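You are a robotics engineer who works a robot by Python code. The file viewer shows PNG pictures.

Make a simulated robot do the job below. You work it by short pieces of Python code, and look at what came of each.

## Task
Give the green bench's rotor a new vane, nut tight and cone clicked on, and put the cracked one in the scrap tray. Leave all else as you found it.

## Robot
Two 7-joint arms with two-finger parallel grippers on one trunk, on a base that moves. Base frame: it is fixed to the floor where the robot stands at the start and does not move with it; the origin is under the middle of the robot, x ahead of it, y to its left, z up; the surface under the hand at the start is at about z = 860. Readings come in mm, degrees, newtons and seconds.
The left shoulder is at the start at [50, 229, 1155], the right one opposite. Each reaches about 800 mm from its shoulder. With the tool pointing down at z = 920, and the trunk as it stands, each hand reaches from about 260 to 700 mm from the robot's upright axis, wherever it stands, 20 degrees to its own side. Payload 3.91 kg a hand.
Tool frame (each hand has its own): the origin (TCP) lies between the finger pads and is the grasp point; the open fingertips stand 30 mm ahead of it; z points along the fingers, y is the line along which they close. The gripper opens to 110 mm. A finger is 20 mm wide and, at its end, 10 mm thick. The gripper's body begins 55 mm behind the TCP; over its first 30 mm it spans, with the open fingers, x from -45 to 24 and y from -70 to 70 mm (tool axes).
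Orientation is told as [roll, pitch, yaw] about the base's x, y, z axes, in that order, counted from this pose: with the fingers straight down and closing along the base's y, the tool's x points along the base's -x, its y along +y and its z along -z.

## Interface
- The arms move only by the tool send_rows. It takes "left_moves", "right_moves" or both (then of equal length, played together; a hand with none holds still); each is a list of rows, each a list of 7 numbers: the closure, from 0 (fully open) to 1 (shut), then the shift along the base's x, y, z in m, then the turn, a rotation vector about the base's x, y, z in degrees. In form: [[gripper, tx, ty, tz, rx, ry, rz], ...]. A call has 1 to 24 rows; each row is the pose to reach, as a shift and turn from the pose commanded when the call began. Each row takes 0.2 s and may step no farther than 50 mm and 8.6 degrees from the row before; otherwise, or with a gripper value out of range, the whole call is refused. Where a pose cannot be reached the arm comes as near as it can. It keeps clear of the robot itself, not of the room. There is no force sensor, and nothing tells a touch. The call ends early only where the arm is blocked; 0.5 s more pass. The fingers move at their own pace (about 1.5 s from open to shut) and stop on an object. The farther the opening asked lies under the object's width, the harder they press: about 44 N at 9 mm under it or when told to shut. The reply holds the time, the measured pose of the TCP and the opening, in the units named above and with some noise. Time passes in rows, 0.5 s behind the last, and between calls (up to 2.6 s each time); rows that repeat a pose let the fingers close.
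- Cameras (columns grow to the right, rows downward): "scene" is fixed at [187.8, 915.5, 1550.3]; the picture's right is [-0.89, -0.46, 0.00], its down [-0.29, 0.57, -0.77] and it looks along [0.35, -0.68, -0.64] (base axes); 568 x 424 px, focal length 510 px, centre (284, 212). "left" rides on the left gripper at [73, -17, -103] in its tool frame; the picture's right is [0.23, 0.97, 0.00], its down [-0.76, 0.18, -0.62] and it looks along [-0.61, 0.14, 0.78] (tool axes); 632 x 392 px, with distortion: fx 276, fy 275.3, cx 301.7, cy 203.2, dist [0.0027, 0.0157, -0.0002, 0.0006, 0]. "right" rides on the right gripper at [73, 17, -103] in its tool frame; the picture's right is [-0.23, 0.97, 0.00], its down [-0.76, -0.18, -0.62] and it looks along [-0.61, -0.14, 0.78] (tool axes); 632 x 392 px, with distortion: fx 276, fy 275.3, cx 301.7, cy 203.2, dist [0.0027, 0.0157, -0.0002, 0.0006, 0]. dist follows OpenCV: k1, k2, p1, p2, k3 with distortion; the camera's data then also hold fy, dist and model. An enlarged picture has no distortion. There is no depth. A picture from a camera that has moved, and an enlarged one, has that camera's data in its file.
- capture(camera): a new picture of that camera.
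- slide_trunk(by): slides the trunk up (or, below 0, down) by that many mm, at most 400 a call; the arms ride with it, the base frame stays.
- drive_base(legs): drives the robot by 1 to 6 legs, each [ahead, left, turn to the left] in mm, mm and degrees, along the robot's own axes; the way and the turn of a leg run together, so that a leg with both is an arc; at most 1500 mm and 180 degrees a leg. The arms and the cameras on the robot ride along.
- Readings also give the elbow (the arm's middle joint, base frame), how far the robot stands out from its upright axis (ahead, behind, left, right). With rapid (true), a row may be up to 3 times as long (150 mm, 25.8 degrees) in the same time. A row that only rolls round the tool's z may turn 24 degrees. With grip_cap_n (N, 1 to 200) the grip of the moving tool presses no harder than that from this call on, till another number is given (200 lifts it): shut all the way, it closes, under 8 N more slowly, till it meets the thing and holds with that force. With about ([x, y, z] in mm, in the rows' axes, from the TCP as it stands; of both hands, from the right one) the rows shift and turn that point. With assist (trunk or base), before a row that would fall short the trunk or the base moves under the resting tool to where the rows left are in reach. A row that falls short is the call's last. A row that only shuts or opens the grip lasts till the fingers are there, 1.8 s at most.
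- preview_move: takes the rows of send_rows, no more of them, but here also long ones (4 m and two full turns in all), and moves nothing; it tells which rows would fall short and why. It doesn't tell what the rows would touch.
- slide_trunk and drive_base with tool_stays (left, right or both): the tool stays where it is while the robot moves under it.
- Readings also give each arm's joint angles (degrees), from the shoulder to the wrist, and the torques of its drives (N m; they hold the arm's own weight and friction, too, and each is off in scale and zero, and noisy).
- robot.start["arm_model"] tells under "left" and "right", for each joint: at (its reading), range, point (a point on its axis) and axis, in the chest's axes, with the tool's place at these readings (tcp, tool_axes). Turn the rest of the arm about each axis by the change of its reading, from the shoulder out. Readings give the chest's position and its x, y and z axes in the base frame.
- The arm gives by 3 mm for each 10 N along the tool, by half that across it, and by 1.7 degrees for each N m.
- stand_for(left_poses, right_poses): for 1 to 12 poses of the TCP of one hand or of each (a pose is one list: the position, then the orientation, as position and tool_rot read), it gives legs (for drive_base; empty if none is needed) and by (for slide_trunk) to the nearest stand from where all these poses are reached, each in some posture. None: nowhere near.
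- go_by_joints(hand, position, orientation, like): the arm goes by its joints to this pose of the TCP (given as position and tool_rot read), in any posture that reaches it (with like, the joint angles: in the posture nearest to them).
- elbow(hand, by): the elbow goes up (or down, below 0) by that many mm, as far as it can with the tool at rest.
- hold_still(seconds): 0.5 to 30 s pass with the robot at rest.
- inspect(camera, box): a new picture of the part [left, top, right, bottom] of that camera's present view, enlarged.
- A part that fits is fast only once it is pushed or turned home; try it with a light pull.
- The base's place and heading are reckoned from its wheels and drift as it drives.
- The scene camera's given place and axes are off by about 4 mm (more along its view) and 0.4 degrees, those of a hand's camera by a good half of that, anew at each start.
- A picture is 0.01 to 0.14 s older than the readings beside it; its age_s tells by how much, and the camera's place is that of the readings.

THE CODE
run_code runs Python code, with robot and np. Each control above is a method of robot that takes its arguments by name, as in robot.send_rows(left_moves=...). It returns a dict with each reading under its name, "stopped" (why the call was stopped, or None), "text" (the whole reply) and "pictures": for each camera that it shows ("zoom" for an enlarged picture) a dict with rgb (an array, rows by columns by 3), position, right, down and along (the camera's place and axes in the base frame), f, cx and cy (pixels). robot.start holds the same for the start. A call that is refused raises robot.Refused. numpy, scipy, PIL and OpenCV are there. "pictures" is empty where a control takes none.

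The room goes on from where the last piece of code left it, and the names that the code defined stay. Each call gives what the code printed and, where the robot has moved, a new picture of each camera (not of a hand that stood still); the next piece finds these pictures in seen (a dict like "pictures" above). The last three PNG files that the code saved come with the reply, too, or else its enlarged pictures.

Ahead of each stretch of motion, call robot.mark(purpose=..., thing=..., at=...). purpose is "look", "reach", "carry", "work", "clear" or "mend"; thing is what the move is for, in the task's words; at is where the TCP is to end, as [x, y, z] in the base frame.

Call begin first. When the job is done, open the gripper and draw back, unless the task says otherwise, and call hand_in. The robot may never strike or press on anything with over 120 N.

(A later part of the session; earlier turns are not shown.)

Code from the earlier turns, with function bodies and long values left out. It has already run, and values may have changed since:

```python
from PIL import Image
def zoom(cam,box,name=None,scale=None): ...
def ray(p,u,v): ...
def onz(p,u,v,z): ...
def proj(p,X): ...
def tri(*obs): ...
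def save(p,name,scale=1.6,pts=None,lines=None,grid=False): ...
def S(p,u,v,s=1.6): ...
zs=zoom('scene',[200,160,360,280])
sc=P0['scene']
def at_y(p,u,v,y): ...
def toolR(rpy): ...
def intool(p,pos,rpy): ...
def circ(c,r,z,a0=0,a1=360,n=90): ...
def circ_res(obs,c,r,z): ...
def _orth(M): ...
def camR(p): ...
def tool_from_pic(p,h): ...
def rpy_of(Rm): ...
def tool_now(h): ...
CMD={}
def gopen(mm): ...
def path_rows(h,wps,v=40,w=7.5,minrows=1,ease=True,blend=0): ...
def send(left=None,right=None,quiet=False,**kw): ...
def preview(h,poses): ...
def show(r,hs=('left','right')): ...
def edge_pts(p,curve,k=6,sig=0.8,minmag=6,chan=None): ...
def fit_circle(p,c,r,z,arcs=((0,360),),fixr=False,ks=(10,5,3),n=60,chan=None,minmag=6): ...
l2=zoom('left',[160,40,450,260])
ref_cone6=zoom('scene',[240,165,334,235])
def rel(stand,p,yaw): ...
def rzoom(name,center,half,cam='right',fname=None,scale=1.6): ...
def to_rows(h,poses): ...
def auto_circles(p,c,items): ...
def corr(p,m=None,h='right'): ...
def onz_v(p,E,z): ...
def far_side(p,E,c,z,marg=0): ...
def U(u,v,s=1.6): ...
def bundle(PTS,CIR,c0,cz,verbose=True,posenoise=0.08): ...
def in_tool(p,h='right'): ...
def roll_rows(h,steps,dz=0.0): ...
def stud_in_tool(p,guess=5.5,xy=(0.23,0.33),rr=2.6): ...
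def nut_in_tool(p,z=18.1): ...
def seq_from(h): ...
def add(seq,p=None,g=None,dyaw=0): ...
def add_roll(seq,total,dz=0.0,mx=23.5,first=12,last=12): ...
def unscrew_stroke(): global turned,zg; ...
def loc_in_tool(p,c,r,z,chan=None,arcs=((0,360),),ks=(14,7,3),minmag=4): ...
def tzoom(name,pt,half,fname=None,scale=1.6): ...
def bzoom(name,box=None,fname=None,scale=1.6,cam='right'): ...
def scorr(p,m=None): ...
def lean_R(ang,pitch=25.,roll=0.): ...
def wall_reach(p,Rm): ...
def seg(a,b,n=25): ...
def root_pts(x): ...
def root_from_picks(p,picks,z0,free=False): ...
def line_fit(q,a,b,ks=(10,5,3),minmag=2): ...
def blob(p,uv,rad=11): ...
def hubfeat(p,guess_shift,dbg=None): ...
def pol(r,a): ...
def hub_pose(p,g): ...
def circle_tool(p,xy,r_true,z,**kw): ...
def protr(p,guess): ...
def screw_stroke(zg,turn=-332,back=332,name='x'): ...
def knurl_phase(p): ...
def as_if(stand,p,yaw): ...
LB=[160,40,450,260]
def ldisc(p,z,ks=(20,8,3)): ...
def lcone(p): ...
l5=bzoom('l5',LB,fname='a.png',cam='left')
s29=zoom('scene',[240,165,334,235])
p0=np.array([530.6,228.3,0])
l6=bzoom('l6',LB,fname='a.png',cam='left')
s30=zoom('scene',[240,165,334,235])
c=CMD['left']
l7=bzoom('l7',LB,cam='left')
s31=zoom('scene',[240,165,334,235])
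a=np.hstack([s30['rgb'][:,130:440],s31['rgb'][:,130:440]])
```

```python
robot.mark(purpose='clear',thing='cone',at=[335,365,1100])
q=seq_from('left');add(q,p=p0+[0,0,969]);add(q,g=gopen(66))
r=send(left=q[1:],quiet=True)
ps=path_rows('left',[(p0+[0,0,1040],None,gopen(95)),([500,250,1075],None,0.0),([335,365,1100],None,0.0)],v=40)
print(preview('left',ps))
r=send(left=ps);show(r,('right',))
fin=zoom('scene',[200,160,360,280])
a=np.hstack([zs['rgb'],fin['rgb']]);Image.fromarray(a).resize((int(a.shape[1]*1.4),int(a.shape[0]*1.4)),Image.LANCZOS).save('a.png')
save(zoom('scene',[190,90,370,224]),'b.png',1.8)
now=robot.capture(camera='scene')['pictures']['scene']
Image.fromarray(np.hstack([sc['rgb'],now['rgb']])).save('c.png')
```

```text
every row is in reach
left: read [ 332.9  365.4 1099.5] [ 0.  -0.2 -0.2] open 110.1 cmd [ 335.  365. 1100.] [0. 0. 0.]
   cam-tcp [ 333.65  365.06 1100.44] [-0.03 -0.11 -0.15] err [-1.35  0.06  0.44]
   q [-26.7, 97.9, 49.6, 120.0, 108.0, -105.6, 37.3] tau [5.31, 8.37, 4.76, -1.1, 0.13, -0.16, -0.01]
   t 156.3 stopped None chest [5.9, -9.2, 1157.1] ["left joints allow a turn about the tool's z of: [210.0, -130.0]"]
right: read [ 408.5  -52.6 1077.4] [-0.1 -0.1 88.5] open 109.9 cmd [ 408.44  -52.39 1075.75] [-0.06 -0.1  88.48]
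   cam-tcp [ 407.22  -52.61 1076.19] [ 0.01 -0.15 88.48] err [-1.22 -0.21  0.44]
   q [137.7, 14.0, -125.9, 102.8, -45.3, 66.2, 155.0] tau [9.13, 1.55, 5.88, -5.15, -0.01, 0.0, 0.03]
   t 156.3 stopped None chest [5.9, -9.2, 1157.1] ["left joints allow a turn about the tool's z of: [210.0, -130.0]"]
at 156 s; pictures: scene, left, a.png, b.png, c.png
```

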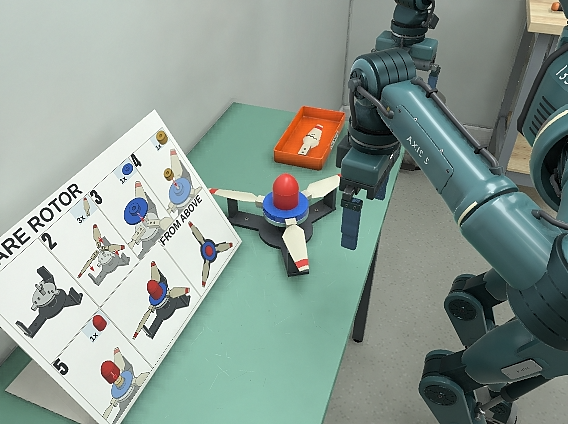

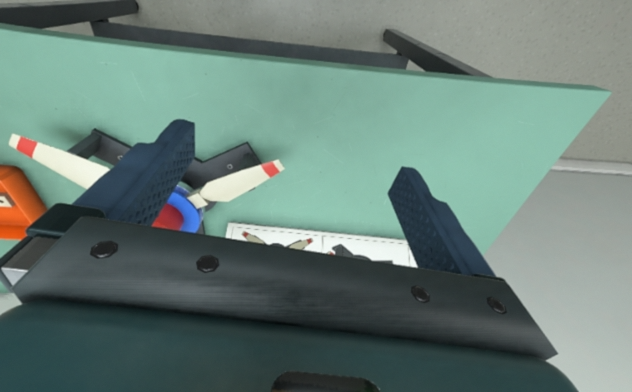

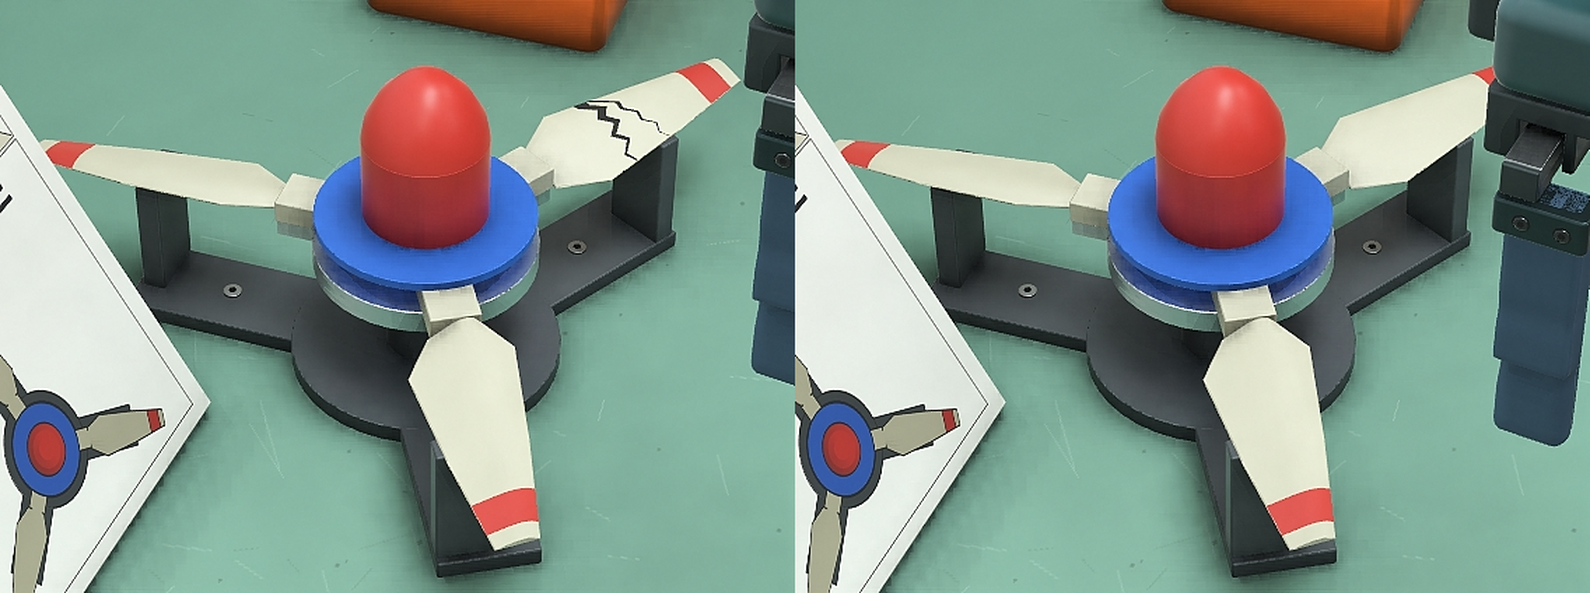

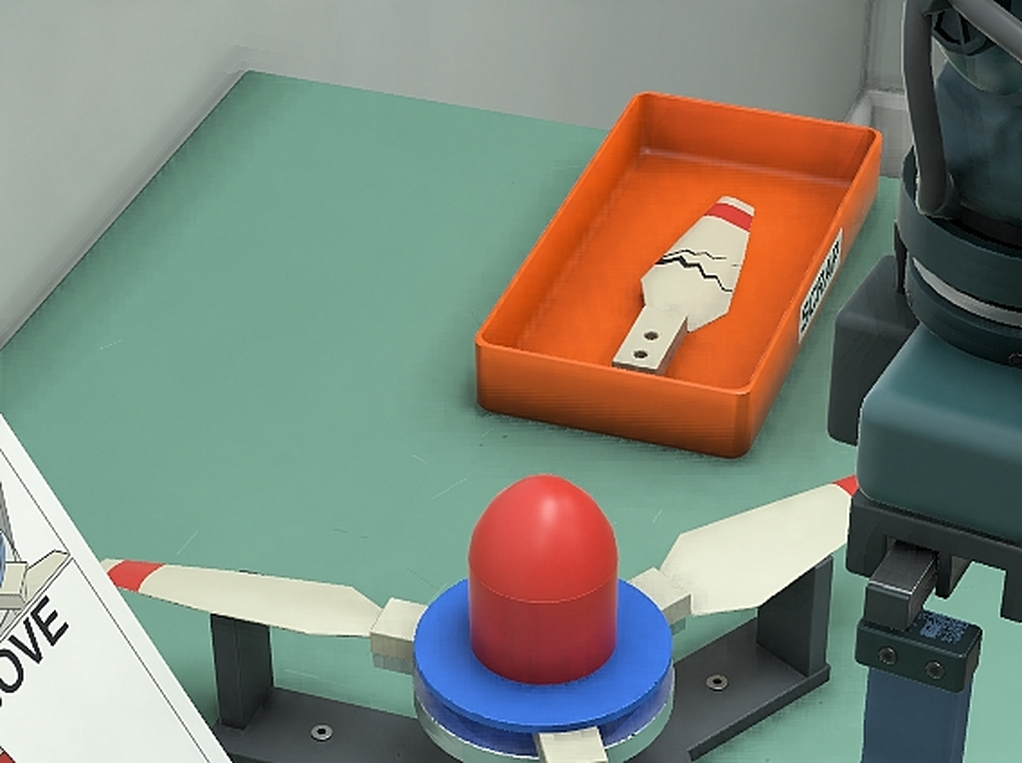

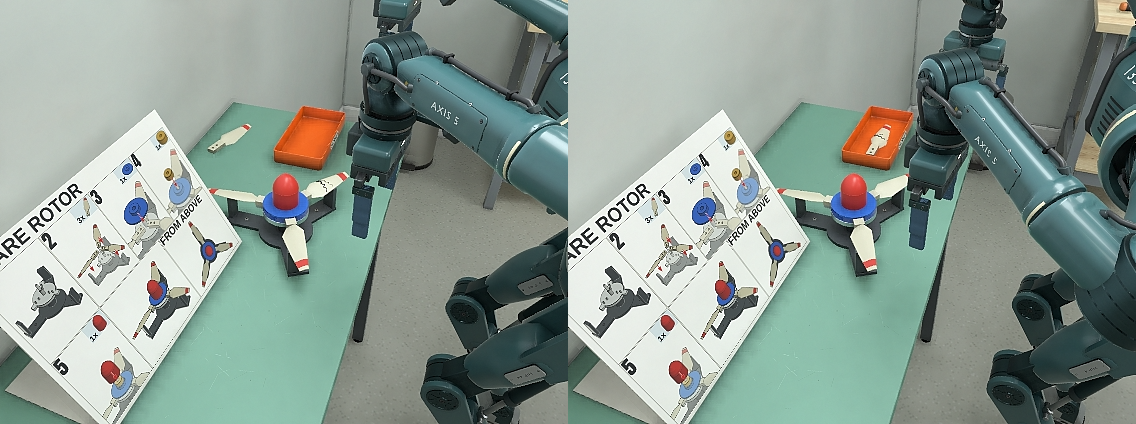

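Request:
hand_in()

```text
Handed in.
```

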